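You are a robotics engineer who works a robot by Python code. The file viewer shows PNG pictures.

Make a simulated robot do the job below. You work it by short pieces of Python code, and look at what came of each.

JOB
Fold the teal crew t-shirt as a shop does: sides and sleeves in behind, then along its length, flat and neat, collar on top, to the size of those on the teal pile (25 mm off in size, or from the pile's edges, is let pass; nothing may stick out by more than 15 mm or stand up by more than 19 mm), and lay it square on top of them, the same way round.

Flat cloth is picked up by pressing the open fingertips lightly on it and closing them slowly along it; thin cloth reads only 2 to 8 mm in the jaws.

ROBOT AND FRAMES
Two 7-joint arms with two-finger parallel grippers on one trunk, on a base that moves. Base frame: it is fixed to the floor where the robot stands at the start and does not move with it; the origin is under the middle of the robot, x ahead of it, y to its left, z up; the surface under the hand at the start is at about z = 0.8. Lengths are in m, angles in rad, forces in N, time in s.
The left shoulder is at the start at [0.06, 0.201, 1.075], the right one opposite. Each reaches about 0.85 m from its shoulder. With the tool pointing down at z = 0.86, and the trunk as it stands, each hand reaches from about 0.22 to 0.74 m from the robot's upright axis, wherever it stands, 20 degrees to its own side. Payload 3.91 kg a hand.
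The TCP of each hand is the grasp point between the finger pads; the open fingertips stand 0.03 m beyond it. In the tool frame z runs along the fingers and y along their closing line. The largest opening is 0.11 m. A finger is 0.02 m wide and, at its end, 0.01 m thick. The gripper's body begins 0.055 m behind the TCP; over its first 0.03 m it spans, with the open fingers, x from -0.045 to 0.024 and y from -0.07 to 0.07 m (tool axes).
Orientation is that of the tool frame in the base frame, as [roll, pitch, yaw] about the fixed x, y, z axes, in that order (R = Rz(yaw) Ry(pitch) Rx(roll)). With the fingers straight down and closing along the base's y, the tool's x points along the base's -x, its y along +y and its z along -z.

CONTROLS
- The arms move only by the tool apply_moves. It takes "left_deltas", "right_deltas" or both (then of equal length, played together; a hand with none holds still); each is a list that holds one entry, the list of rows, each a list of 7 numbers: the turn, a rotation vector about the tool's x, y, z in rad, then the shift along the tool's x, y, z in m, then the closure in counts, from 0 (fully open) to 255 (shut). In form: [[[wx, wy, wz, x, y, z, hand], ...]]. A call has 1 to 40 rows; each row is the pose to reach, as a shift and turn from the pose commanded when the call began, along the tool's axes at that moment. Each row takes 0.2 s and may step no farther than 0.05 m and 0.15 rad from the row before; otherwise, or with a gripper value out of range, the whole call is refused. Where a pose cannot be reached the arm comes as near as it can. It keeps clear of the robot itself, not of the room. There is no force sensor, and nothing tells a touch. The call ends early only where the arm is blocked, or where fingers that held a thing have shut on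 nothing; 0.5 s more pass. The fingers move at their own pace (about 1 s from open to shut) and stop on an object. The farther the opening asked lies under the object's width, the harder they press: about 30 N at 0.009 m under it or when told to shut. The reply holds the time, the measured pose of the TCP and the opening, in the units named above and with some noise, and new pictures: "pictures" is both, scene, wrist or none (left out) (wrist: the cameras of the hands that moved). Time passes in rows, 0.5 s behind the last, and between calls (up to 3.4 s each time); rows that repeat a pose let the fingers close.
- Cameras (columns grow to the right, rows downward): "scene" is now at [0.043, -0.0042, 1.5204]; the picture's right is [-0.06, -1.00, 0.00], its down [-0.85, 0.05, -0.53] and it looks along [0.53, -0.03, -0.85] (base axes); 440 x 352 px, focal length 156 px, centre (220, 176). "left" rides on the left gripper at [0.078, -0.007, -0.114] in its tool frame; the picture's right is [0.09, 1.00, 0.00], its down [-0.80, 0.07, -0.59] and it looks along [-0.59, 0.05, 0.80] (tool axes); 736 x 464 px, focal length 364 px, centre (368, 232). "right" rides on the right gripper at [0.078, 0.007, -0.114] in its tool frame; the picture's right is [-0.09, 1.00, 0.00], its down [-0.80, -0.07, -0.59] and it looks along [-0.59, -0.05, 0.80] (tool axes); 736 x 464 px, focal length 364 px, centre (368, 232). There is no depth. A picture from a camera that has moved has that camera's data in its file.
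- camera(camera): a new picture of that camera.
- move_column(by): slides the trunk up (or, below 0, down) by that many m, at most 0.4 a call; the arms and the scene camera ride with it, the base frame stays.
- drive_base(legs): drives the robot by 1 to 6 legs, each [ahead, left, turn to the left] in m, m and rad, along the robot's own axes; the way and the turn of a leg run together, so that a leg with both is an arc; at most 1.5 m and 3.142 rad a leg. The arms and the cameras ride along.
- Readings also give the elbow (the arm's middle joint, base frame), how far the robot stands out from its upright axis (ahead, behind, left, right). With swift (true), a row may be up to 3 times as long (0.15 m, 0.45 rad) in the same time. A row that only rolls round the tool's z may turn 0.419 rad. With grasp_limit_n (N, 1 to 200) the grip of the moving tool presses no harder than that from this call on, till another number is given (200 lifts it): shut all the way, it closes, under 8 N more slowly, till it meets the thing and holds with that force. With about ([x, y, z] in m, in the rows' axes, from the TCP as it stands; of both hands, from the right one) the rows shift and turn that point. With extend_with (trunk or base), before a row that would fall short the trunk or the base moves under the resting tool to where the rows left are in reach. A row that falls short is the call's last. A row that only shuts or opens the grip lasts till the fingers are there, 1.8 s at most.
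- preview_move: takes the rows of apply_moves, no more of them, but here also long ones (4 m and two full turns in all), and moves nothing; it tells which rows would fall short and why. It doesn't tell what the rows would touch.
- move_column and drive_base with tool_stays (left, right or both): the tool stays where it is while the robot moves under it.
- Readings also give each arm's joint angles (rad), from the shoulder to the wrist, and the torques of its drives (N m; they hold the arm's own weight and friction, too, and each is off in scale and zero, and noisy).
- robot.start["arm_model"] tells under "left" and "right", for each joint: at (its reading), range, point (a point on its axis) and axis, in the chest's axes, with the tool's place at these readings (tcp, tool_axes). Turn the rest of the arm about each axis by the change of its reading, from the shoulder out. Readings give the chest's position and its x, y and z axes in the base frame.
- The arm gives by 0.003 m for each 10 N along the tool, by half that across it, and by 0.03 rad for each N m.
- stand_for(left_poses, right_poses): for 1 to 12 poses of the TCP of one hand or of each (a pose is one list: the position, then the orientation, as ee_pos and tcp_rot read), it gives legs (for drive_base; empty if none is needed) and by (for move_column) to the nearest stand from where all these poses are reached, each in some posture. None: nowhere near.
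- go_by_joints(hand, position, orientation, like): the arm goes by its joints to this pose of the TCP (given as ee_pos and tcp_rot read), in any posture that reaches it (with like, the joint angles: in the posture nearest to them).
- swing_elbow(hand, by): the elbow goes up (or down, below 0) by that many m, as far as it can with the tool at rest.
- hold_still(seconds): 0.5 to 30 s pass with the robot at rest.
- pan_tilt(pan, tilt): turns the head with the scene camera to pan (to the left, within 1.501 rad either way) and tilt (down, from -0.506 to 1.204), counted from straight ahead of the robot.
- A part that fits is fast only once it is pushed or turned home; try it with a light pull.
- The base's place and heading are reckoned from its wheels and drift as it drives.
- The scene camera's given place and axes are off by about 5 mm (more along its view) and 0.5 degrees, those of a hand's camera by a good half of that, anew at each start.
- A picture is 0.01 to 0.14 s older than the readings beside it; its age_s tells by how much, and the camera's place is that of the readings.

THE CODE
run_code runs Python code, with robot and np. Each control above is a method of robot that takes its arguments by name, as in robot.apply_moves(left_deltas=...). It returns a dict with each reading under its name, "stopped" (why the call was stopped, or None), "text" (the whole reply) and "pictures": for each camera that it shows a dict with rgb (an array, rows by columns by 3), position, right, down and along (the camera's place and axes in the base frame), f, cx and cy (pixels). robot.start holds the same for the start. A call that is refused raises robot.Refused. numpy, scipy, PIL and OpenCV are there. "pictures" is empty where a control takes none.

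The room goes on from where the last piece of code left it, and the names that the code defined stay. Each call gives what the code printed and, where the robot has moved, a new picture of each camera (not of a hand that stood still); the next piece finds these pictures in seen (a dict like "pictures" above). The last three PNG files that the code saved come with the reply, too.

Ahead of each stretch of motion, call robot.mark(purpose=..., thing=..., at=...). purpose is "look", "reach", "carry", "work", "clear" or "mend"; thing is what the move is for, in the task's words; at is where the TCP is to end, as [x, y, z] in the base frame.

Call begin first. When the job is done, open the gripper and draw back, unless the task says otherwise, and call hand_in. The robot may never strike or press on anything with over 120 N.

Request:
begin()

```text
The code runs in /workdir/runs/start0.
time: 0.0
left_ee_pos: [0.4654, 0.1768, 1.1397]
left_tcp_rot: [3.142, 0.0, -3.141]
left_finger_gap: 0.11
left_joint angles: [-0.271, 0.351, 0.012, 1.452, -0.342, 1.447, 0.344]
left_joint torques: [-4.05, -10.14, 2.78, -6.12, -0.06, -0.18, -0.07]
left_elbow: [0.172, 0.281, 1.384]
right_ee_pos: [0.3989, -0.199, 1.0749]
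right_tcp_rot: [3.14, 0.002, -3.142]
right_finger_gap: 0.11
right_joint angles: [-0.101, 0.195, 0.127, 1.84, -0.391, 1.213, 0.386]
right_joint torques: [-2.81, -8.49, 2.21, -5.05, 0.0, 0.08, -0.02]
right_elbow: [0.125, -0.309, 1.389]
trunk travel left (down, up): [-0.519, 0.071]
robot x, y, heading: [-0.0005, 0.0011, 0.003]
stands out: [0.51, 0.29, 0.35, 0.38]
chest position: [0.0017, -0.0001, 1.0752]
chest axes: [[1.0, 0.0, -0.0016], [0.0, 1.0, 0.0001], [0.0016, -0.0001, 1.0]]
head pan, tilt: [-0.058, 1.014]
at 0 s; pictures: scene, right, left
```

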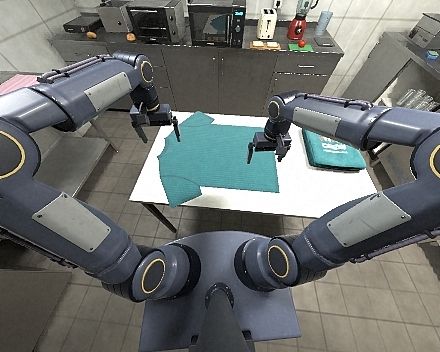

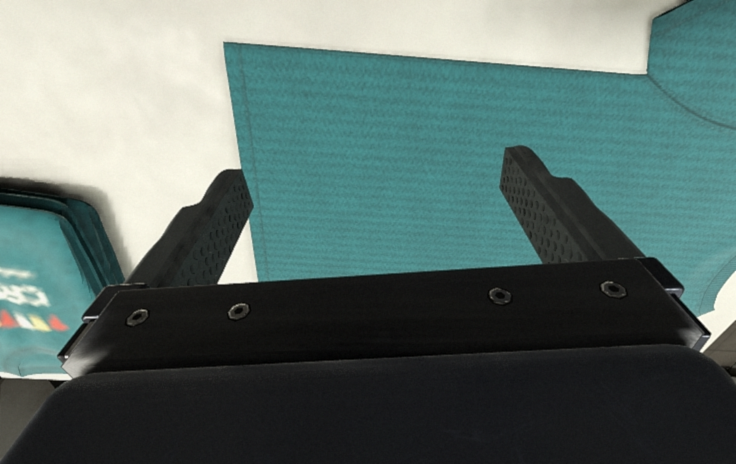

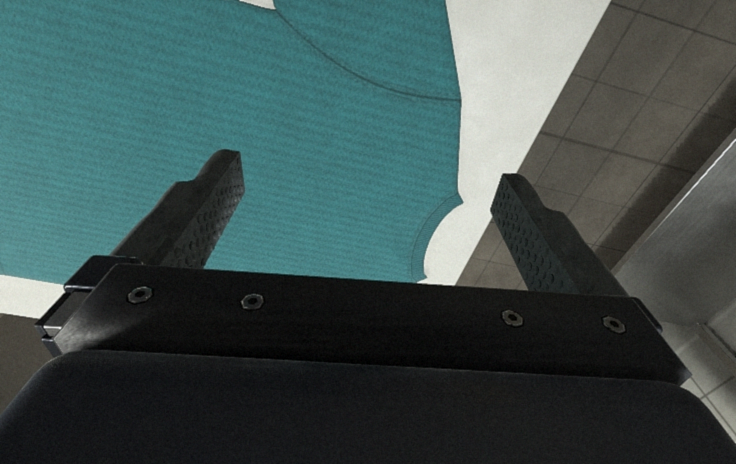

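```python
from PIL import Image
import cv2, json
s=robot.start
print(s.keys())
for k,v in s['pictures'].items():
    print(k,{a:(b if a!='rgb' else b.shape) for a,b in v.items()})
print(s['arm_model'])
print(s['text'])
im=Image.fromarray(s['pictures']['scene']['rgb']); im.crop((120,80,390,240)).resize((1620,960),Image.LANCZOS).save('a.png')
```

```text
dict_keys(['stopped', 'text', 'time', 'left_ee_pos', 'left_tcp_rot', 'left_finger_gap', 'left_joint angles', 'left_joint torques', 'left_elbow', 'right_ee_pos', 'right_tcp_rot', 'right_finger_gap', 'right_joint angles', 'right_joint torques', 'right_elbow', 'trunk travel left (down, up)', 'robot x, y, heading', 'stands out', 'chest position', 'chest axes', 'head pan, tilt', 'pictures', 'arm_model'])
scene {'position': array([ 0.043 , -0.0042,  1.5204]), 'right': array([-0.0583, -0.9983,  0.    ]), 'down': array([-0.8488,  0.0495, -0.5264]), 'along': array([ 0.5255, -0.0307, -0.8502]), 'f': 156.0, 'cx': 220.0, 'cy': 176.0, 'age_s': 0.03, 'rgb': (352, 440, 3)}
right {'position': array([ 0.3206, -0.1911,  1.1895]), 'right': array([0.089 , 0.996 , 0.0017]), 'down': array([ 0.8001, -0.0725,  0.5955]), 'along': array([ 0.5933, -0.0516, -0.8034]), 'f': 363.6, 'cx': 368.0, 'cy': 232.0, 'age_s': 0.024, 'rgb': (464, 736, 3)}
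left {'position': array([0.3868, 0.1687, 1.2538]), 'right': array([-8.750e-02,  9.962e-01,  5.000e-04]), 'down': array([0.8015, 0.0701, 0.5939]), 'along': array([ 0.5916,  0.0524, -0.8045]), 'f': 363.6, 'cx': 368.0, 'cy': 232.0, 'age_s': 0.047, 'rgb': (464, 736, 3)}
{'left': {'at': [-0.2707, 0.35046, 0.01152, 1.45299, -0.34226, 1.44601, 0.34313], 'range': [[-2.25147, 2.25147], [-1.46608, 2.05949], [-2.56563, 2.56563], [0.03491, 2.6529], [-2.86234, 2.86234], [-2.00713, 2.00713], [-3.00197, 3.00197]], 'point': [[0.0585, 0.1463, -0.1509], [0.0583, 0.2015, 0.0003], [0.0917, 0.2254, 0.093], [0.1696, 0.2812, 0.3093], [0.2629, 0.2479, 0.2971], [0.4612, 0.1771, 0.2712], [0.4614, 0.177, 0.2012]], 'axis': [[-0.0015, 0.343, 0.9394], [0.268, 0.9051, -0.3301], [-0.3294, -0.2358, -0.9143], [0.2784, 0.901, -0.3327], [-0.9347, 0.3339, 0.1221], [0.3364, 0.9417, 0.0004], [-0.0024, 0.0004, 1.0]], 'slides': [False, False, False, False, False, False, False], 'tcp': [0.4617, 0.177, 0.0662], 'tool_axes': [[-1.0, -0.0001, -0.0024], [-0.0001, 1.0, -0.0004], [0.0024, -0.0004, -1.0]]}, 'right': {'at': [-0.10088, 0.19548, 0.12776, 1.84028, -0.39113, 1.213, 0.38485], 'range': [[-2.25147, 2.25147], [-1.46608, 2.05949], [-2.56563, 2.56563], [0.03491, 2.6529], [-2.86234, 2.86234], [-2.00713, 2.00713], [-3.00197, 3.00197]], 'point': [[0.0585, -0.1461, -0.1509], [0.0583, -0.2013, 0.0003], [0.0777, -0.2335, 0.0945], [0.1231, -0.3088, 0.3142], [0.2099, -0.2736, 0.2796], [0.3945, -0.199, 0.2063], [0.3948, -0.199, 0.1363]], 'axis': [[0.0015, 0.3428, -0.9394], [-0.1012, 0.9346, 0.3409], [0.1918, -0.3179, 0.9285], [-0.2248, 0.9067, 0.3569], [0.8699, 0.3517, -0.3459], [-0.3752, 0.9269, -0.0009], [0.0046, 0.0009, -1.0]], 'slides': [False, False, False, False, False, False, False], 'tcp': [0.3954, -0.1988, 0.0013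], 'tool_axes': [[-1.0, 0.0003, -0.0046], [0.0003, 1.0, 0.0009], [0.0046, 0.0009, -1.0]]}}
time: 0.0
left_ee_pos: [0.4654, 0.1768, 1.1397]
left_tcp_rot: [3.142, 0.0, -3.141]
left_finger_gap: 0.11
left_joint angles: [-0.271, 0.351, 0.012, 1.452, -0.342, 1.447, 0.344]
left_joint torques: [-4.05, -10.14, 2.78, -6.12, -0.06, -0.18, -0.07]
left_elbow: [0.172, 0.281, 1.384]
right_ee_pos: [0.3989, -0.199, 1.0749]
right_tcp_rot: [3.14, 0.002, -3.142]
right_finger_gap: 0.11
right_joint angles: [-0.101, 0.195, 0.127, 1.84, -0.391, 1.213, 0.386]
right_joint torques: [-2.81, -8.49, 2.21, -5.05, 0.0, 0.08, -0.02]
right_elbow: [0.125, -0.309, 1.389]
trunk travel left (down, up): [-0.519, 0.071]
robot x, y, heading: [-0.0005, 0.0011, 0.003]
stands out: [0.51, 0.29, 0.35, 0.38]
chest position: [0.0017, -0.0001, 1.0752]
chest axes: [[1.0, 0.0, -0.0016], [0.0, 1.0, 0.0001], [0.0016, -0.0001, 1.0]]
head pan, tilt: [-0.058, 1.014]
at 0 s; pictures: a.png
```

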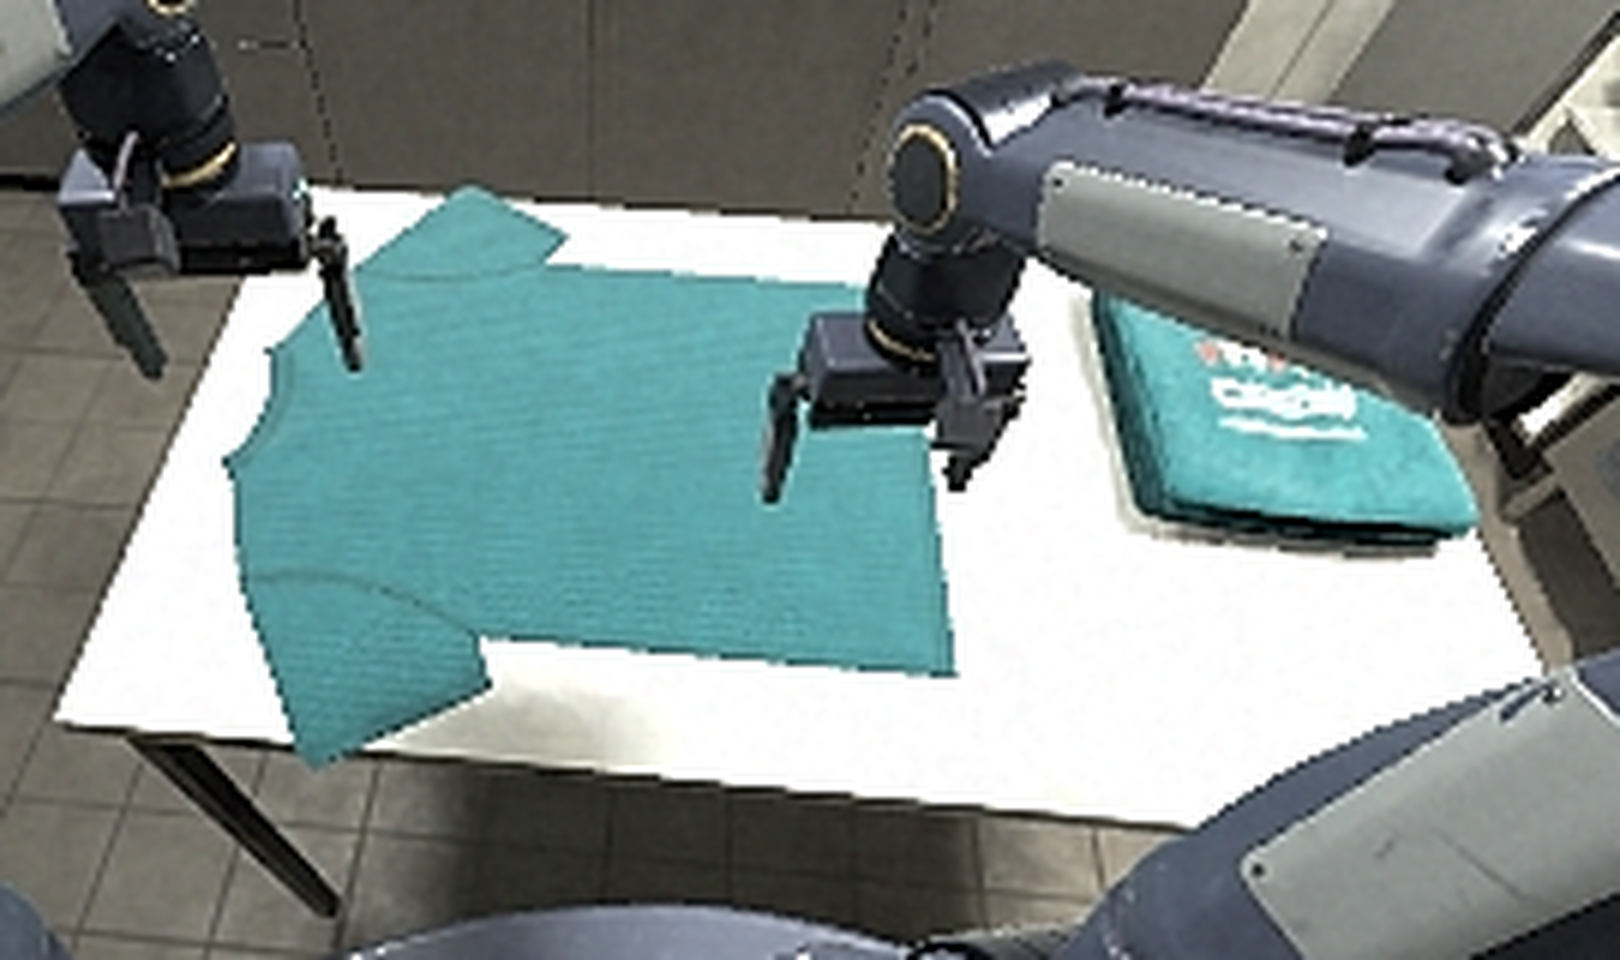

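```python
from PIL import ImageDraw
def proj(c,P):
    P=np.asarray(P,float); d=P-c['position']
    z=d@c['along']
    return np.stack([c['cx']+c['f']*(d@c['right'])/z, c['cy']+c['f']*(d@c['down'])/z],-1)
def ray(c,u,v):
    d=c['along']+c['right']*(u-c['cx'])/c['f']+c['down']*(v-c['cy'])/c['f']; return d/np.linalg.norm(d)
def onz(c,u,v,z=0.8):
    d=ray(c,u,v); return c['position']+d*(z-c['position'][2])/d[2]
def ortho(c,z=0.8,xr=(0.2,1.0),yr=(-0.9,0.6),s=1000,grid=0.1,name=None):
    H=int((xr[1]-xr[0])*s); W=int((yr[1]-yr[0])*s)
    X=xr[1]-np.arange(H)/s; Y=yr[1]-np.arange(W)/s
    XX,YY=np.meshgrid(X,Y,indexing='ij')
    P=np.stack([XX,YY,np.full_like(XX,z)],-1)
    uv=proj(c,P).astype(np.float32)
    bad=((P-c['position'])@c['along'])<0.01
    uv[bad]=-100
    o=cv2.remap(c['rgb'],uv[...,0],uv[...,1],cv2.INTER_CUBIC)
    im=Image.fromarray(o); d=ImageDraw.Draw(im,'RGBA')
    if grid:
        for x in np.arange(np.ceil(xr[0]/grid)*grid,xr[1],grid):
            r=(xr[1]-x)*s; d.line([(0,r),(W,r)],fill=(255,0,0,70)); d.text((2,r-11),'%.2f'%x,fill=(255,0,0,255))
        for y in np.arange(np.ceil(yr[0]/grid)*grid,yr[1],grid):
            cc=(yr[1]-y)*s; d.line([(cc,0),(cc,H)],fill=(255,0,0,70)); d.text((cc+2,2),'%.2f'%y,fill=(255,0,0,255))
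    if name: im.save(name)
    return im
P0=s['pictures']
ortho(P0['scene'],name='a.png');ortho(P0['right'],name='b.png');ortho(P0['left'],name='c.png')
```

```text
at 0 s; pictures: a.png, b.png, c.png
```

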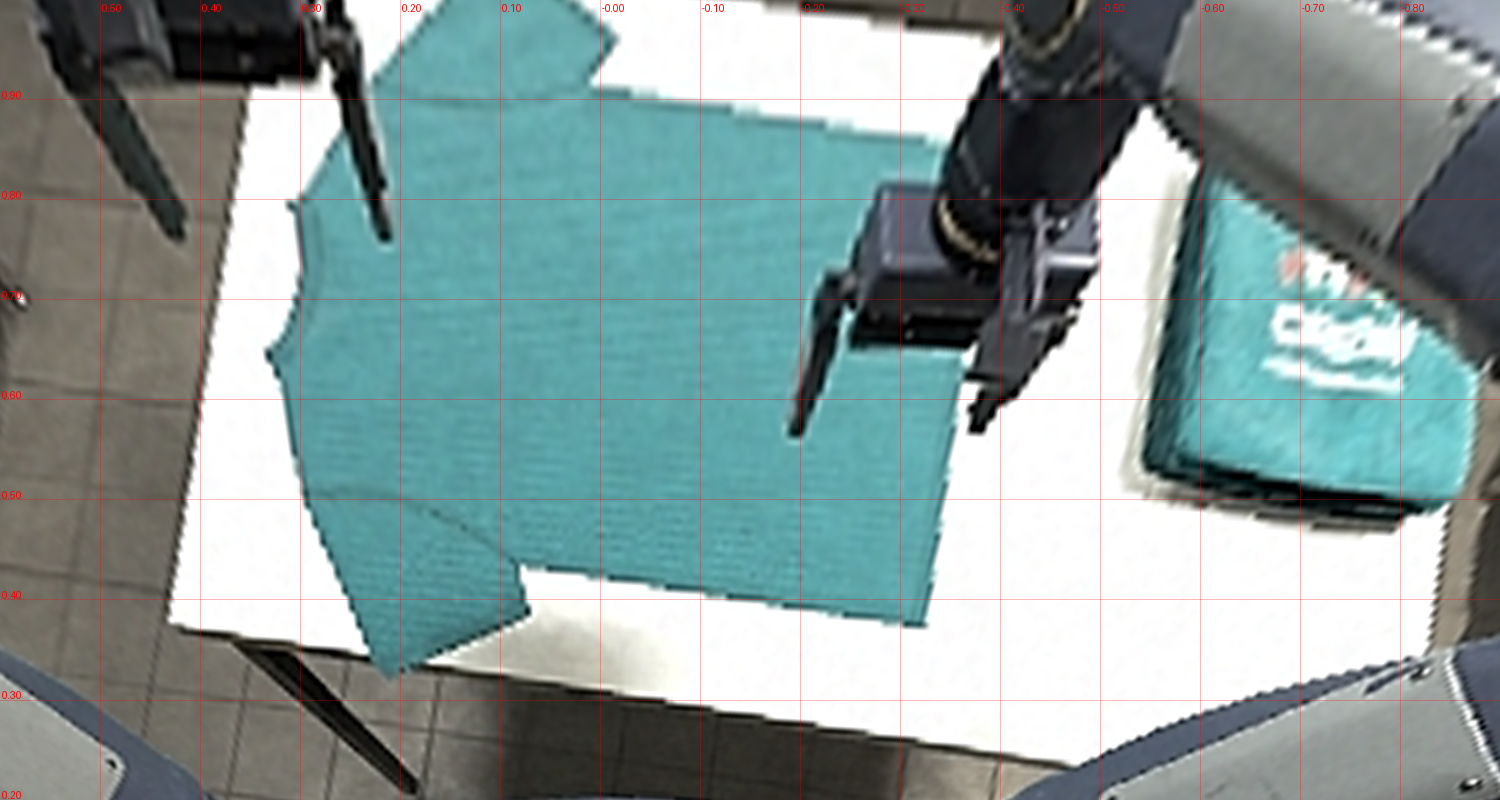

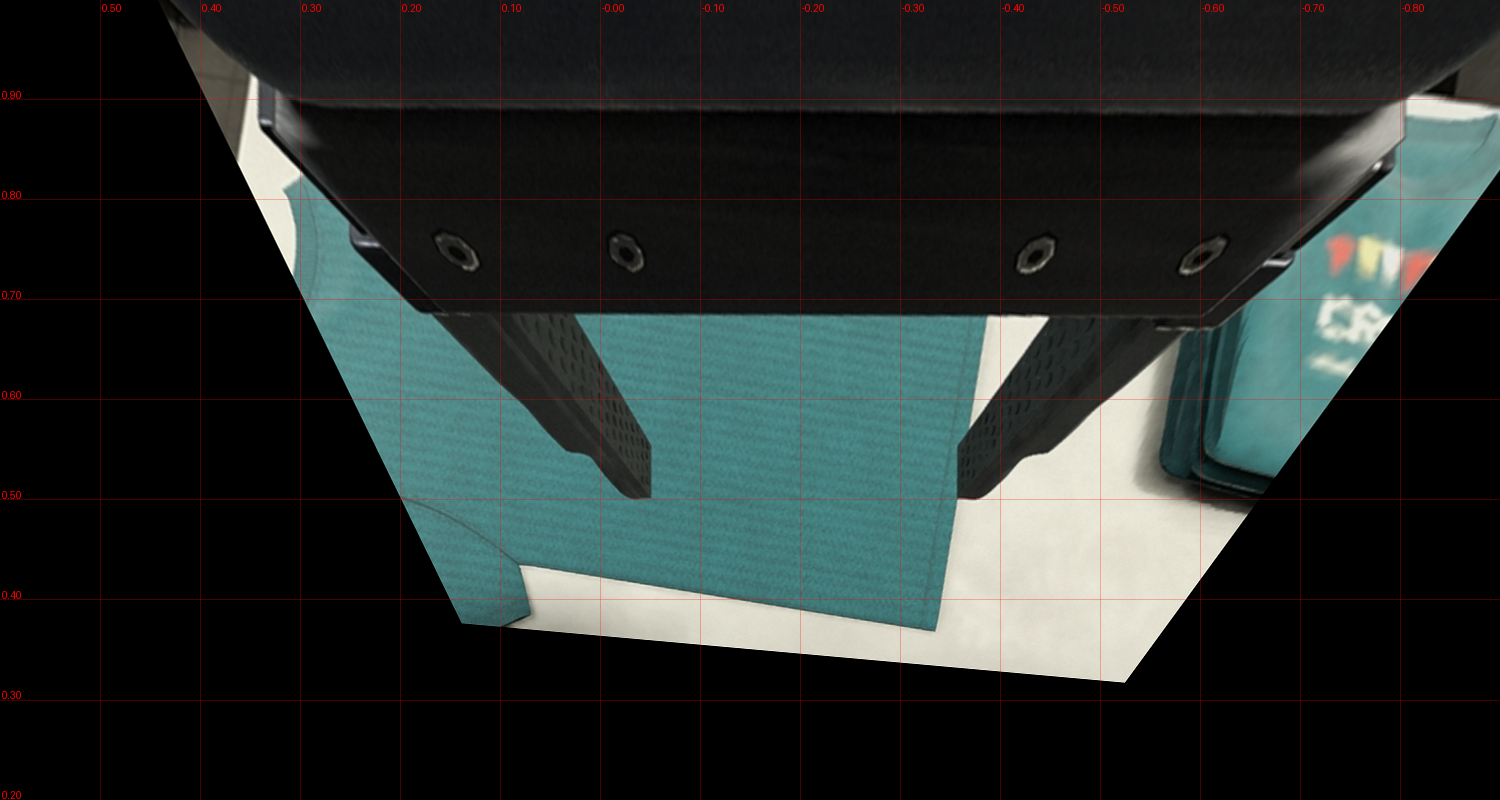

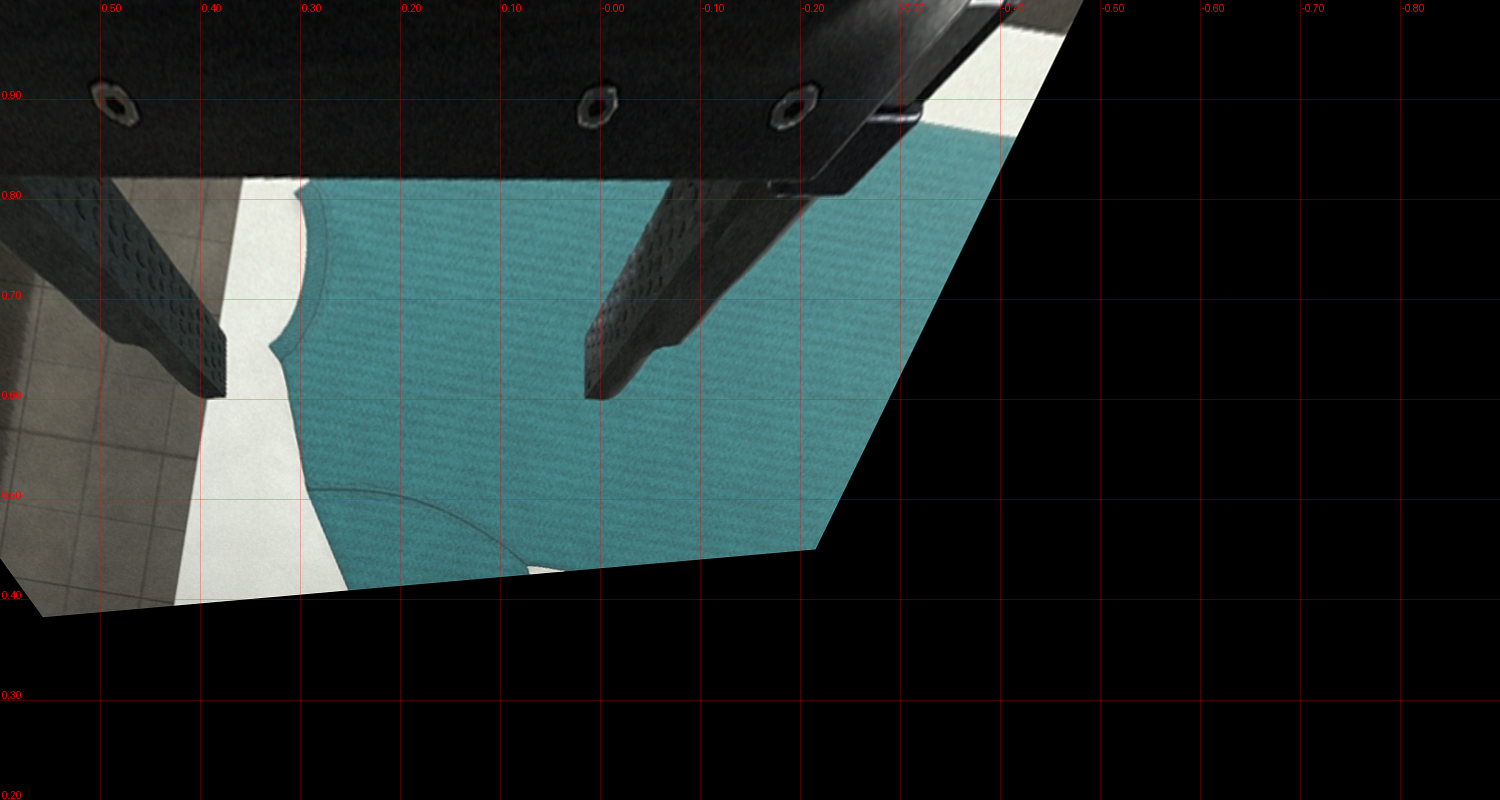

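```python
def zoom(c,box,k,name,step=None):
    rgb=c['rgb'] if isinstance(c,dict) else c
    im=Image.fromarray(np.clip(rgb,0,255).astype(np.uint8)).crop(box).resize(((box[2]-box[0])*k,(box[3]-box[1])*k),Image.BICUBIC)
    d=ImageDraw.Draw(im,'RGBA')
    step=step or 10
    for u in range((box[0]//step+1)*step,box[2],step):
        X=(u-box[0]+0.5)*k; d.line([(X,0),(X,im.size[1])],fill=(255,0,0,50)); d.text((X+2,2),str(u),fill=(255,0,0,255))
    for v in range((box[1]//step+1)*step,box[3],step):
        Y=(v-box[1]+0.5)*k; d.line([(0,Y),(im.size[0],Y)],fill=(255,0,0,50)); d.text((2,Y+2),str(v),fill=(255,0,0,255))
    im.save(name)
def avgcam(name,n=6):
    cs=[robot.camera(camera=name)['pictures'][name] for i in range(n)]
    c=dict(cs[-1]); c['rgb']=np.mean([x['rgb'].astype(float) for x in cs],0).round().astype(np.uint8)
    for k in ['position','right','down','along']: c[k]=np.mean([x[k] for x in cs],0)
    return c
S0=avgcam('scene'); R0=avgcam('right'); L0=avgcam('left')
zoom(S0,(290,115,380,185),14,'a.png')
zoom(R0,(0,160,160,400),5,'b.png',20)
zoom(S0,(120,100,300,215),8,'c.png')
```

```text
at 0 s; pictures: a.png, b.png, c.png
```

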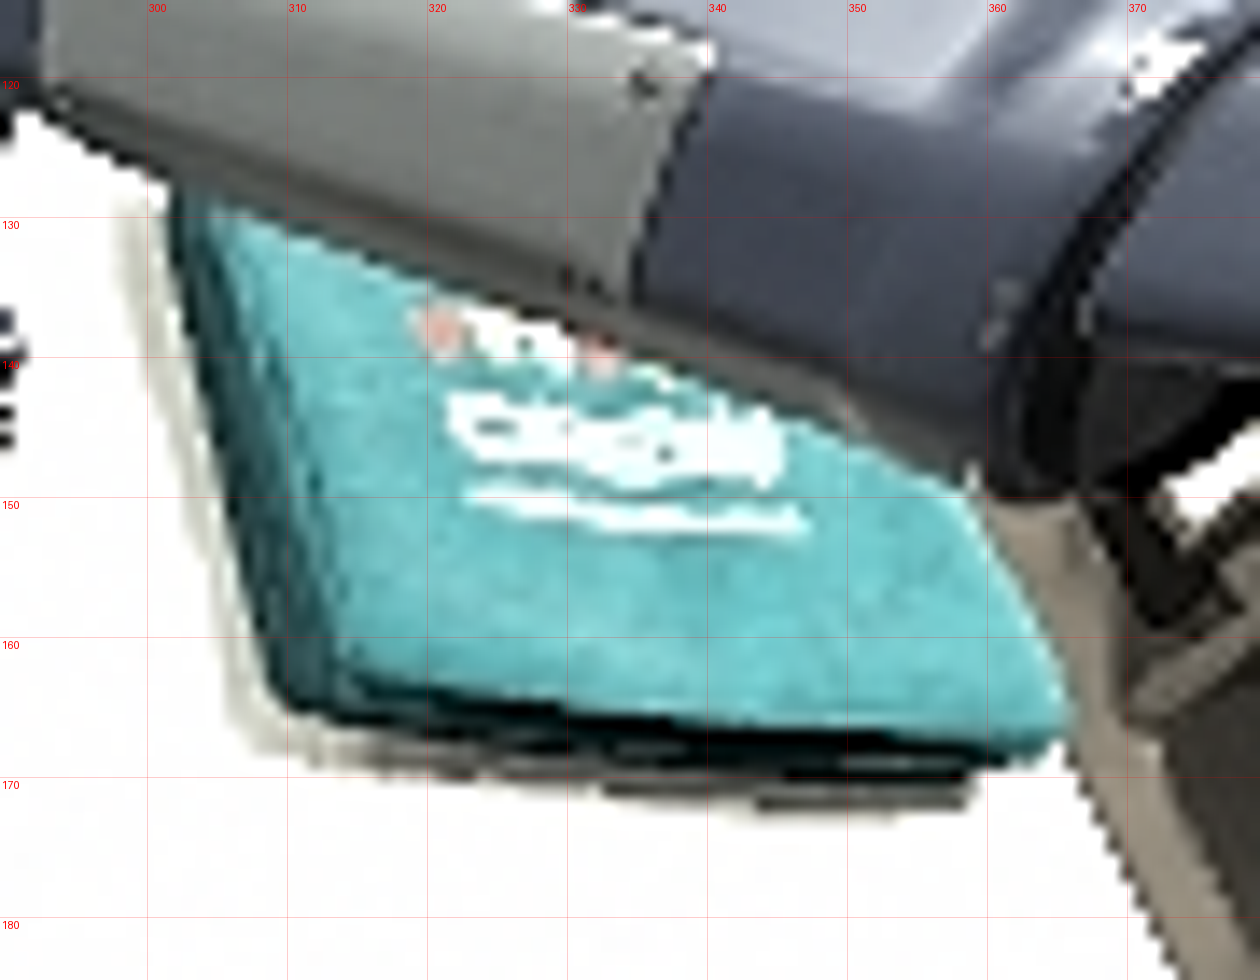

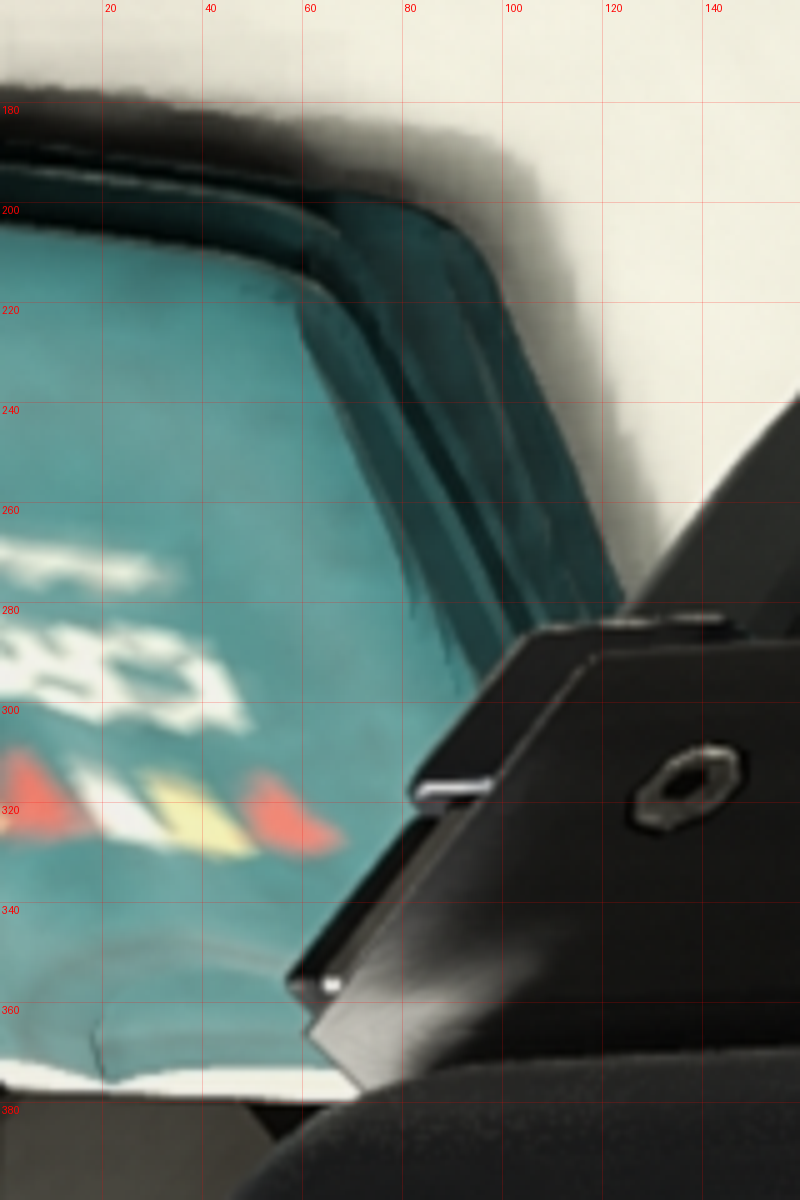

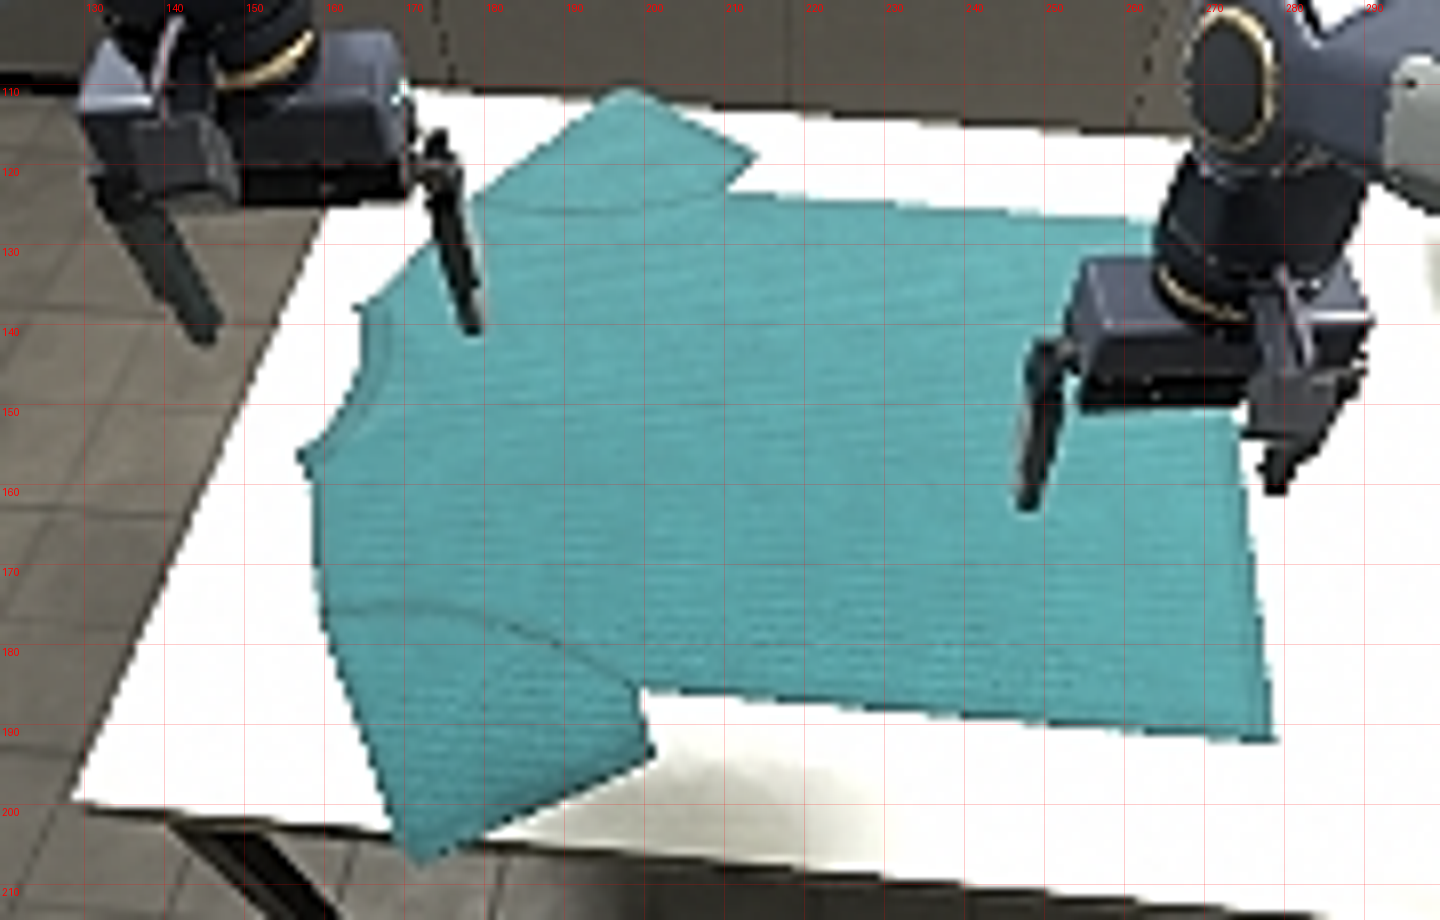

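```python
def tri(*obs):
    A=np.zeros((3,3));b=np.zeros(3)
    for c,u,v in obs:
        d=ray(c,u,v);M=np.eye(3)-np.outer(d,d);A+=M;b+=M@c['position']
    p=np.linalg.solve(A,b)
    return p.round(4),[ (proj(c,p)-[u,v]).round(1).tolist() for c,u,v in obs]
print('armpit',tri((S0,199.3,185.3),(R0,647,74),(L0,275,10)),tri((R0,647,74),(L0,275,10)))
print('hem',tri((S0,278.7,192.3),(R0,223.5,42)))
print('neck near',tri((S0,156.5,156.3),(L0,463,202)))
print('neck far',tri((S0,163.7,138),(L0,427,278),(R0,717,305)))
print('red1',tri((S0,321,138),(R0,56,323)))
print('red2',tri((S0,332.3,140),(R0,7,319)))
print('line',tri((S0,322.5,149.7),(R0,34,275)))
for nm,u,v in [('hem near',278.7,192.3),('armpit n',199.3,185.3),('sl n low',201.5,193.7),('sl n tip',171.5,207.8),('sl n tip2',169.5,205.5),('sh n',159.7,176),('neck n',156.5,156.3),('neck f',163.7,138),('sh f',178.5,124.5),('sl f tip',198,110.3),('sl f low',214.2,118.8),('armpit f',210,123.5),('side f',263,127),('tab NL',128.2,199.7),('tab n',280,213.7),('tab f',265,116.8),('tab f2',172,110.3)]:
    print(nm,onz(S0,u,v).round(3))
for z in (0.8,0.83,0.85,0.87):
    print(z,[onz(S0,u,v,z)[:2].round(3).tolist() for u,v in [(309,165.5),(313,162),(366.5,167.5),(358,149.5),(304,129),(301.5,129)]], onz(R0,21,376,z)[:2].round(3))
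```

```text
armpit (array([0.4336, 0.0774, 0.8082]), [[0.6, -0.2], [1.0, 0.1], [2.2, -0.6]]) (array([0.4337, 0.0755, 0.8094]), [[-0.3, 0.7], [0.1, -0.6]])
hem (array([ 0.3694, -0.3259,  0.8074]), [[1.1, 0.0], [6.1, 0.5]])
neck near (array([0.666 , 0.3428, 0.7778]), [[0.5, -0.2], [2.1, -0.5]])
neck far (array([0.7925, 0.3071, 0.8084]), [[0.4, -0.8], [2.3, -3.8], [-0.2, 1.3]])
red1 (array([ 0.6296, -0.5876,  0.9087]), [[0.1, 0.2], [0.4, 1.1]])
red2 (array([ 0.6232, -0.6525,  0.8999]), [[-0.0, -0.2], [-0.2, -1.0]])
line (array([ 0.5514, -0.5638,  0.908 ]), [[0.0, -0.2], [0.1, -1.1]])
hem near [ 0.373 -0.323  0.8  ]
armpit n [0.437 0.081 0.8  ]
sl n low [0.388 0.07  0.8  ]
sl n tip [0.322 0.214 0.8  ]
sl n tip2 [0.334 0.225 0.8  ]
sh n [0.507 0.297 0.8  ]
neck n [0.646 0.335 0.8  ]
neck f [0.795 0.313 0.8  ]
sh f [0.918 0.229 0.8  ]
sl f tip [1.065 0.098 0.8  ]
sl f low [ 0.963 -0.017  0.8  ]
armpit f [0.915 0.014 0.8  ]
side f [ 0.859 -0.342  0.8  ]
tab NL [0.377 0.433 0.8  ]
tab n [ 0.263 -0.301  0.8  ]
tab f [ 0.963 -0.378  0.8  ]
tab f2 [1.076 0.289 0.8  ]
0.8 [[0.529, -0.538], [0.552, -0.57], [0.496, -0.856], [0.628, -0.877], [0.824, -0.612], [0.825, -0.595]] [ 0.885 -0.897]
0.83 [[0.509, -0.516], [0.53, -0.546], [0.477, -0.82], [0.604, -0.841], [0.792, -0.586], [0.792, -0.57]] [ 0.842 -0.842]
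0.85 [[0.495, -0.501], [0.516, -0.53], [0.465, -0.797], [0.588, -0.817], [0.77, -0.569], [0.771, -0.554]] [ 0.813 -0.806]
0.87 [[0.482, -0.486], [0.502, -0.515], [0.452, -0.773], [0.571, -0.793], [0.748, -0.553], [0.749, -0.538]] [ 0.784 -0.77 ]
at 0 s; pictures: none, as the robot has not moved
```

```python
zoom(S0,(110,190,330,352),6,'a.png')
Image.fromarray(S0['rgb']).resize((1320,1056),Image.BICUBIC).save('b.png')
for z in (0.0,0.2,0.3,0.8,0.9):
    print(z,[onz(S0,u,v,z)[:2].round(3).tolist() for u,v in [(220,231),(185,245),(255,238),(141,338),(300,330),(220,283),(175,233)]])
```

```text
0.0 [[0.375, -0.024], [0.272, 0.298], [0.294, -0.341], [-0.312, 0.569], [-0.337, -0.552], [-0.028, -0.0], [0.382, 0.397]]
0.2 [[0.331, -0.021], [0.242, 0.258], [0.261, -0.297], [-0.266, 0.493], [-0.287, -0.48], [-0.019, -0.001], [0.337, 0.345]]
0.3 [[0.31, -0.02], [0.227, 0.238], [0.245, -0.275], [-0.242, 0.456], [-0.262, -0.444], [-0.014, -0.001], [0.315, 0.318]]
0.8 [[0.2, -0.013], [0.152, 0.139], [0.162, -0.164], [-0.125, 0.267], [-0.137, -0.264], [0.009, -0.002], [0.203, 0.186]]
0.9 [[0.179, -0.012], [0.136, 0.119], [0.146, -0.142], [-0.102, 0.23], [-0.112, -0.228], [0.014, -0.003], [0.181, 0.16]]
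at 0 s; pictures: a.png, b.png
```

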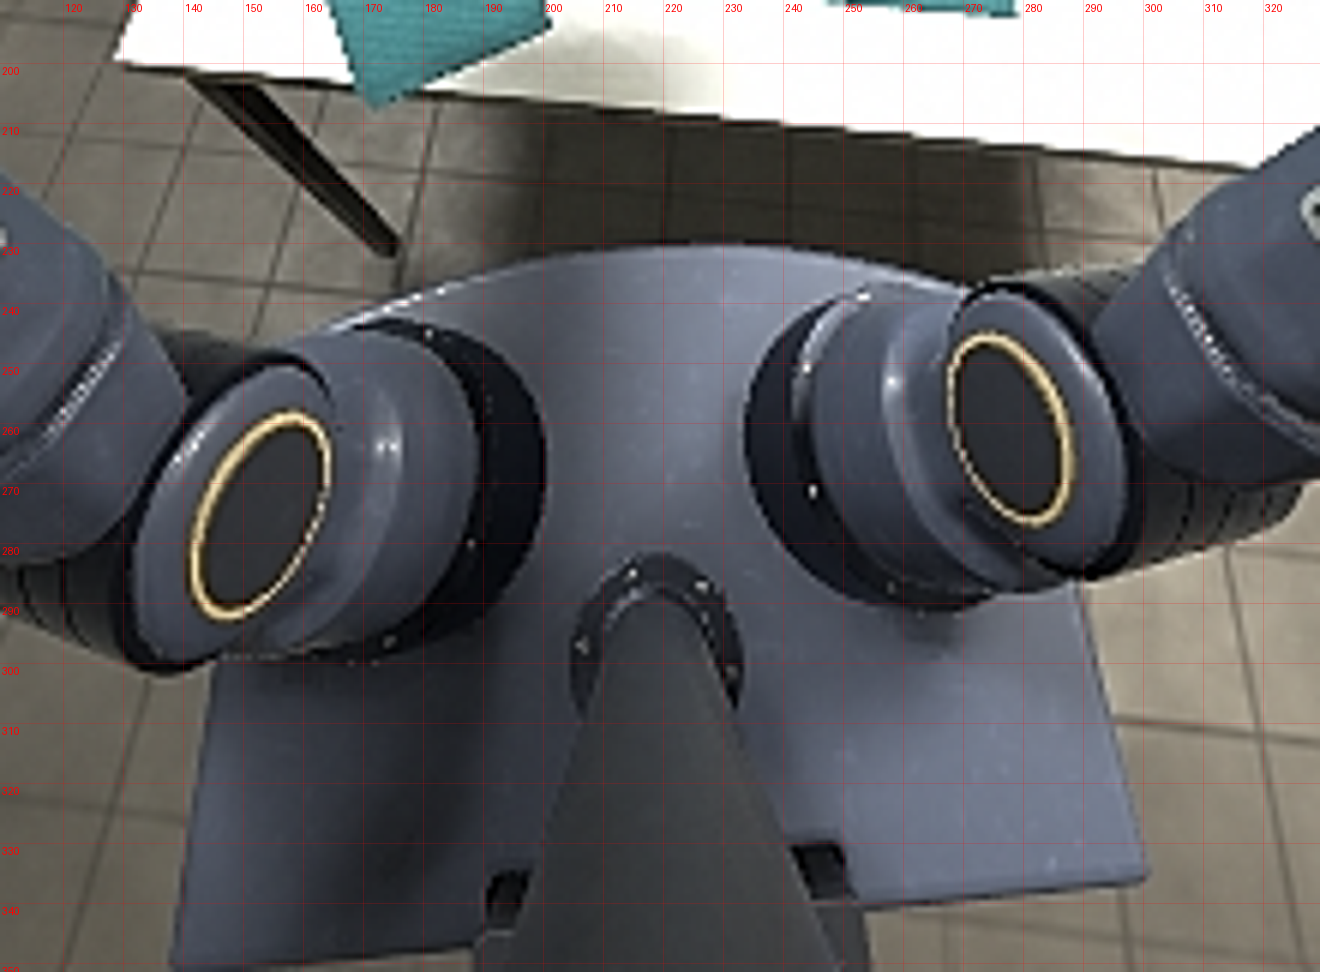

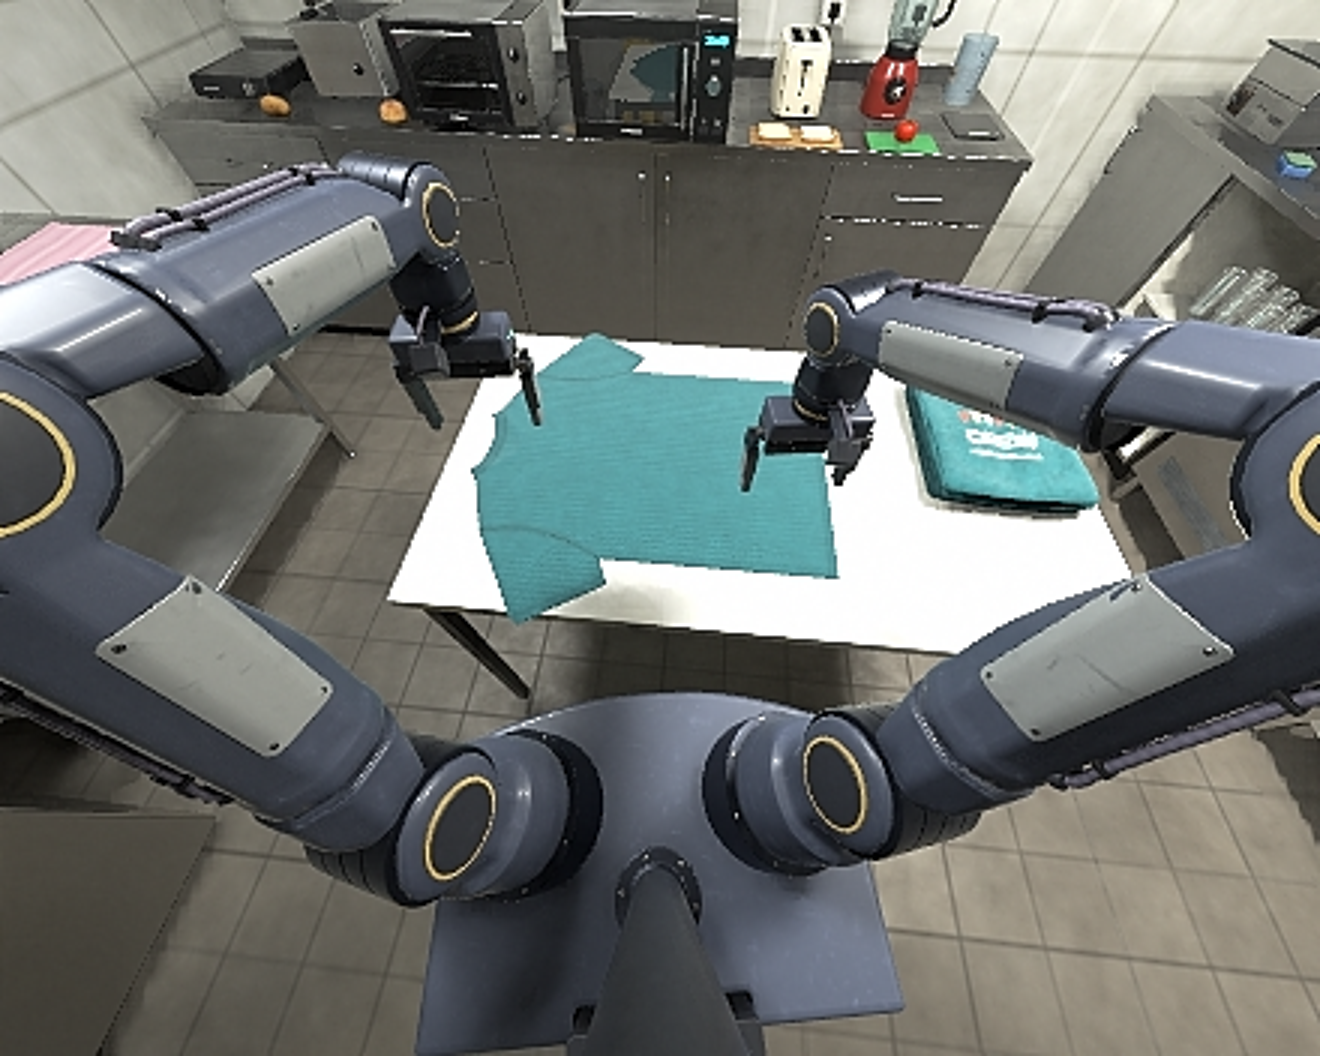

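```python
from scipy.spatial.transform import Rotation as Rot
TH=-0.155
eu=np.array([np.cos(TH),np.sin(TH),0]);ev=np.array([-np.sin(TH),np.cos(TH),0]);ez=np.array([0,0,1.])
def W(u,v,z): return u*eu+v*ev+z*ez
def UV(p): p=np.asarray(p); return np.array([p@eu,p@ev,p[2]])
def pose(u,v,z,yaw=0): return list(W(u,v,z))+[np.pi,0,np.pi+TH+yaw]
for nm,l,r in [('far',[pose(1.0,0.26,0.83)],[pose(0.89,-0.25,0.83)]),('far2',[pose(0.9,0.26,0.83)],[pose(0.89,-0.25,0.83)]),('mid',[pose(0.82,0.26,0.83)],[pose(0.8,-0.25,0.83)]),('pile',[pose(0.92,-0.49,0.9)],[pose(0.92,-0.68,0.9)])]:
    try:
        o=robot.stand_for(left_poses=[[float(x) for x in p] for p in l],right_poses=[[float(x) for x in p] for p in r]); print(nm,{k:v for k,v in o.items() if k!='pictures'})
    except Exception as e: print(nm,'ERR',e)
for u,v in [(373,164),(117,152),(175,232),(215,112),(70,272),(0,268),(410,225)]:
    print((u,v),UV(onz(S0,u,v,0)).round(2),UV(onz(S0,u,v,0.85)).round(2))
```

```text
far {'stopped': None, 'text': 'legs: [[0.375, -0.075, 0.0], [0.0, 0.0, -0.262]]\nby: 0.0', 'legs': [[0.375, -0.075, 0.0], [0.0, 0.0, -0.262]], 'by': 0.0}
far2 {'stopped': None, 'text': 'legs: [[0.375, 0.0, 0.0]]\nby: 0.0', 'legs': [[0.375, 0.0, 0.0]], 'by': 0.0}
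mid {'stopped': None, 'text': 'legs: [[0.3, 0.0, 0.0]]\nby: 0.0', 'legs': [[0.3, 0.0, 0.0]], 'by': 0.0}
pile {'stopped': None, 'text': 'legs: [[0.3, -0.45, 0.0], [0.0, 0.0, -0.262]]\nby: 0.0', 'legs': [[0.3, -0.45, 0.0], [0.0, 0.0, -0.262]], 'by': 0.0}
(373, 164) [ 1.33 -1.72  0.  ] [ 0.61 -0.76  0.85]
(117, 152) [1.21 1.43 0.  ] [0.56 0.63 0.85]
(175, 232) [0.32 0.45 0.  ] [0.17 0.2  0.85]
(215, 112) [2.12 0.28 0.  ] [0.96 0.13 0.85]
(70, 272) [-0.07  1.24  0.  ] [-0.01  0.55  0.85]
(0, 268) [-0.1   1.84  0.  ] [-0.02  0.81  0.85]
(410, 225) [ 0.61 -1.78  0.  ] [ 0.29 -0.78  0.85]
at 0 s; pictures: scene
```

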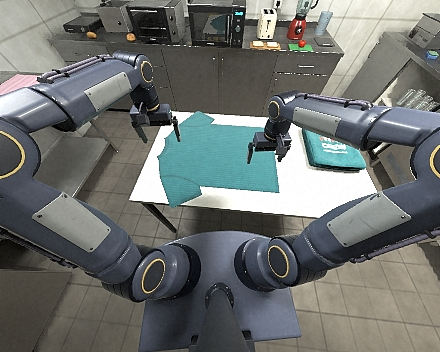

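```python
from scipy.spatial.transform import Slerp
from scipy.optimize import least_squares
def Rz(a): return Rot.from_rotvec([0,0,a]).as_matrix()
def Rax(ax,a): return Rot.from_rotvec(np.asarray(ax)*a).as_matrix()
def ORI(yaw=0,fwd=0,left=0):
    "fingers down; yaw about up (deg, table frame); fingers then point forward(+u)/left(+v) by deg"
    R0=np.stack([-eu,ev,-ez],1)
    return Rax(eu,np.radians(left))@Rax(ev,-np.radians(fwd))@Rz(np.radians(yaw))@R0
def meas(o,h): return np.array(o[h+'_ee_pos']),Rot.from_euler('xyz',o[h+'_tcp_rot']).as_matrix()
last=s
CMD={h:[*meas(s,h),0.0] for h in ('left','right')}
def g2c(gap): return float(np.clip(255*(1-gap/0.11),0,255))
def rows_of(h,poses):
    p0,R0,_=CMD[h]; out=[]
    for p,R,g in poses:
        out.append([float(x) for x in [*Rot.from_matrix(R0.T@R).as_rotvec(),*(R0.T@(p-p0)),g]])
    return out
def path(h,wps,n,ease=True,start=None):
    "smooth path through waypoints (p,R,grip) in n rows"
    from scipy.interpolate import PchipInterpolator
    pts=[tuple(start or CMD[h])]+list(wps)
    d=[0]
    for a,b in zip(pts[:-1],pts[1:]):
        d.append(d[-1]+max(np.linalg.norm(b[0]-a[0])/0.05,Rot.from_matrix(a[1].T@b[1]).magnitude()/0.15,0.3))
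    d=np.array(d)/d[-1]
    t=np.arange(1,n+1)/n
    if ease: t=0.55*t+0.45*(0.5-0.5*np.cos(np.pi*t))
    t=np.clip(t,0,1)
    P=PchipInterpolator(d,np.array([x[0] for x in pts]))(t)
    Rs=Slerp(d,Rot.from_matrix([x[1] for x in pts]))(t).as_matrix()
    G=np.interp(t,d,[x[2] for x in pts])
    return list(zip(P,Rs,G))
def stepmax(h,poses):
    pts=[tuple(CMD[h])]+list(poses)
    return max(np.linalg.norm(b[0]-a[0]) for a,b in zip(pts[:-1],pts[1:])).round(3),round(max(Rot.from_matrix(a[1].T@b[1]).magnitude() for a,b in zip(pts[:-1],pts[1:])),3)
def show(o):
    for h in ('left','right'):
        p,R=meas(o,h)
        print(h,'uvz',UV(p).round(4),'err',(p-CMD[h][0]).round(4),round(Rot.from_matrix(R.T@CMD[h][1]).magnitude(),3),'gap',o[h+'_finger_gap'],'q',o[h+'_joint angles'],'tq',o[h+'_joint torques'],'elb',UV(o[h+'_elbow']).round(2))
    print('t',o['time'],'stopped',o['stopped'],'chest',UV(o['chest position']).round(3),'travel',o['trunk travel left (down, up)'],o['robot x, y, heading'])
def prev(L=None,R=None):
    kw={}
    if L: kw['left_deltas']=[rows_of('left',L)]; print('L step',stepmax('left',L))
    if R: kw['right_deltas']=[rows_of('right',R)]; print('R step',stepmax('right',R))
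    o=robot.preview_move(**kw); print(o['text']); return o
def go(L=None,R=None,quiet=False,**kw):
    global last
    if L: kw['left_deltas']=[rows_of('left',L)]
    if R: kw['right_deltas']=[rows_of('right',R)]
    o=robot.apply_moves(**kw); last=o
    if L: CMD['left']=list(L[-1])
    if R: CMD['right']=list(R[-1])
    if not quiet: show(o)
    if o['stopped']: print(o['text'])
    return o
def camat(h,p,R):
    c0=P0[h]; p0,R0=meas(s,h); M=R@R0.T
    return dict(position=p+M@(c0['position']-p0),right=M@c0['right'],down=M@c0['down'],along=M@c0['along'],f=c0['f'],cx=c0['cx'],cy=c0['cy'])
# views
pl,Rl=W(0.40,0.27,0.93),ORI(-90,fwd=-32)
c=camat('left',pl,Rl); print(UV(c['position']).round(3))
for P in [(0.18,0,0.93),(0.18,0,0.8),(0.15,0.16,0.93),(0.15,0.16,0.8),(0.05,0.23,0.93),(0.05,0.23,0.78),(-0.1,0.1,0.6),(0.3,0,0.3),(-0.1,0,0.3)]: print(P,proj(c,np.array(P)).round())
pr,Rr=W(0.48,-0.42,1.12),ORI(-10,fwd=22)
c=camat('right',pr,Rr); print(UV(c['position']).round(3))
for P in [(0.59,-0.45,0.8),(0.59,-0.72,0.8),(0.59,-0.45,0.87),(0.59,-0.72,0.87),(0.93,-0.45,0.87),(0.93,-0.72,0.87)]: print(P,proj(c,W(*P)).round())
L=path('left',[(pl,Rl,g2c(0.11))],16);R=path('right',[(pr,Rr,0)],16)
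prev(L,R);
```

```text
[0.454 0.349 1.031]
(0.18, 0, 0.93) [162. 338.]
(0.18, 0, 0.8) [258. 269.]
(0.15, 0.16, 0.93) [ 74. 187.]
(0.15, 0.16, 0.8) [207. 141.]
(0.05, 0.23, 0.93) [-21.  89.]
(0.05, 0.23, 0.78) [149.  65.]
(-0.1, 0.1, 0.6) [220. 125.]
(0.3, 0, 0.3) [477. 156.]
(-0.1, 0, 0.3) [324. 134.]
[ 0.367 -0.399  1.198]
(0.59, -0.45, 0.8) [337.  41.]
(0.59, -0.72, 0.8) [128. 104.]
(0.59, -0.45, 0.87) [340.  79.]
(0.59, -0.72, 0.87) [112. 145.]
(0.93, -0.45, 0.87) [398. 240.]
(0.93, -0.72, 0.87) [260. 269.]
L step (np.float64(0.017), 0.14)
R step (np.float64(0.023), 0.039)
every row is in reach
at 0 s; pictures: scene
```

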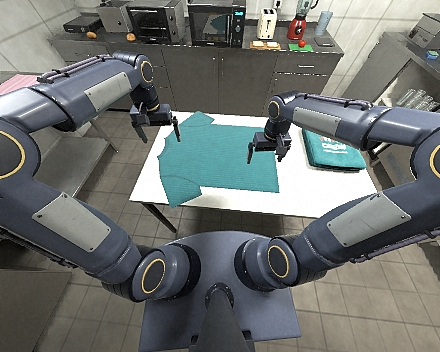

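```python
pr,Rr=W(0.53,-0.44,1.14),Rz(np.radians(-16))@ORI(0,fwd=20)
c=camat('right',pr,Rr); print(UV(c['position']).round(3))
for P in [(0.59,-0.45,0.8),(0.59,-0.72,0.8),(0.59,-0.45,0.87),(0.59,-0.72,0.87),(0.93,-0.45,0.87),(0.93,-0.72,0.87)]: print(P,proj(c,W(*P)).round())
L=path('left',[(pl,Rl,g2c(0.05))],16);R=path('right',[(pr,Rr,0)],16)
o=prev(L,R)
if 'every row' in o['text']:
    robot.mark(purpose='look',thing='teal pile (its size) and the room between trunk and table',at=[float(x) for x in pr])
    o=go(L,R)
```

```text
[ 0.424 -0.401  1.221]
(0.59, -0.45, 0.8) [369. -14.]
(0.59, -0.72, 0.8) [166.  75.]
(0.59, -0.45, 0.87) [371.  20.]
(0.59, -0.72, 0.87) [149. 111.]
(0.93, -0.45, 0.87) [442. 218.]
(0.93, -0.72, 0.87) [299. 251.]
L step (np.float64(0.017), 0.14)
R step (np.float64(0.026), 0.043)
every row is in reach
left uvz [0.3988 0.27   0.9305] err [-0.0012  0.0002  0.0005] 0.002 gap 0.049 q [0.099, 0.833, 0.225, 1.471, -0.478, 1.511, -1.323] tq [-5.36, -15.67, 3.5, -3.78, 0.07, 0.41, -0.07] elb [0.26 0.35 1.28]
right uvz [ 0.5292 -0.4403  1.1409] err [-0.0008 -0.0002  0.0009] 0.001 gap 0.11 q [0.346, 0.188, -0.188, 1.356, -0.239, 1.075, -0.086] tq [-3.18, -11.82, 1.96, -5.74, -0.02, -0.31, 0.0] elb [ 0.17 -0.31  1.38]
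t 4.8 stopped None chest [ 0.002 -0.     1.075] travel [-0.519, 0.071] [-0.0005, 0.0011, 0.003]
at 5 s; pictures: scene, right, left
```

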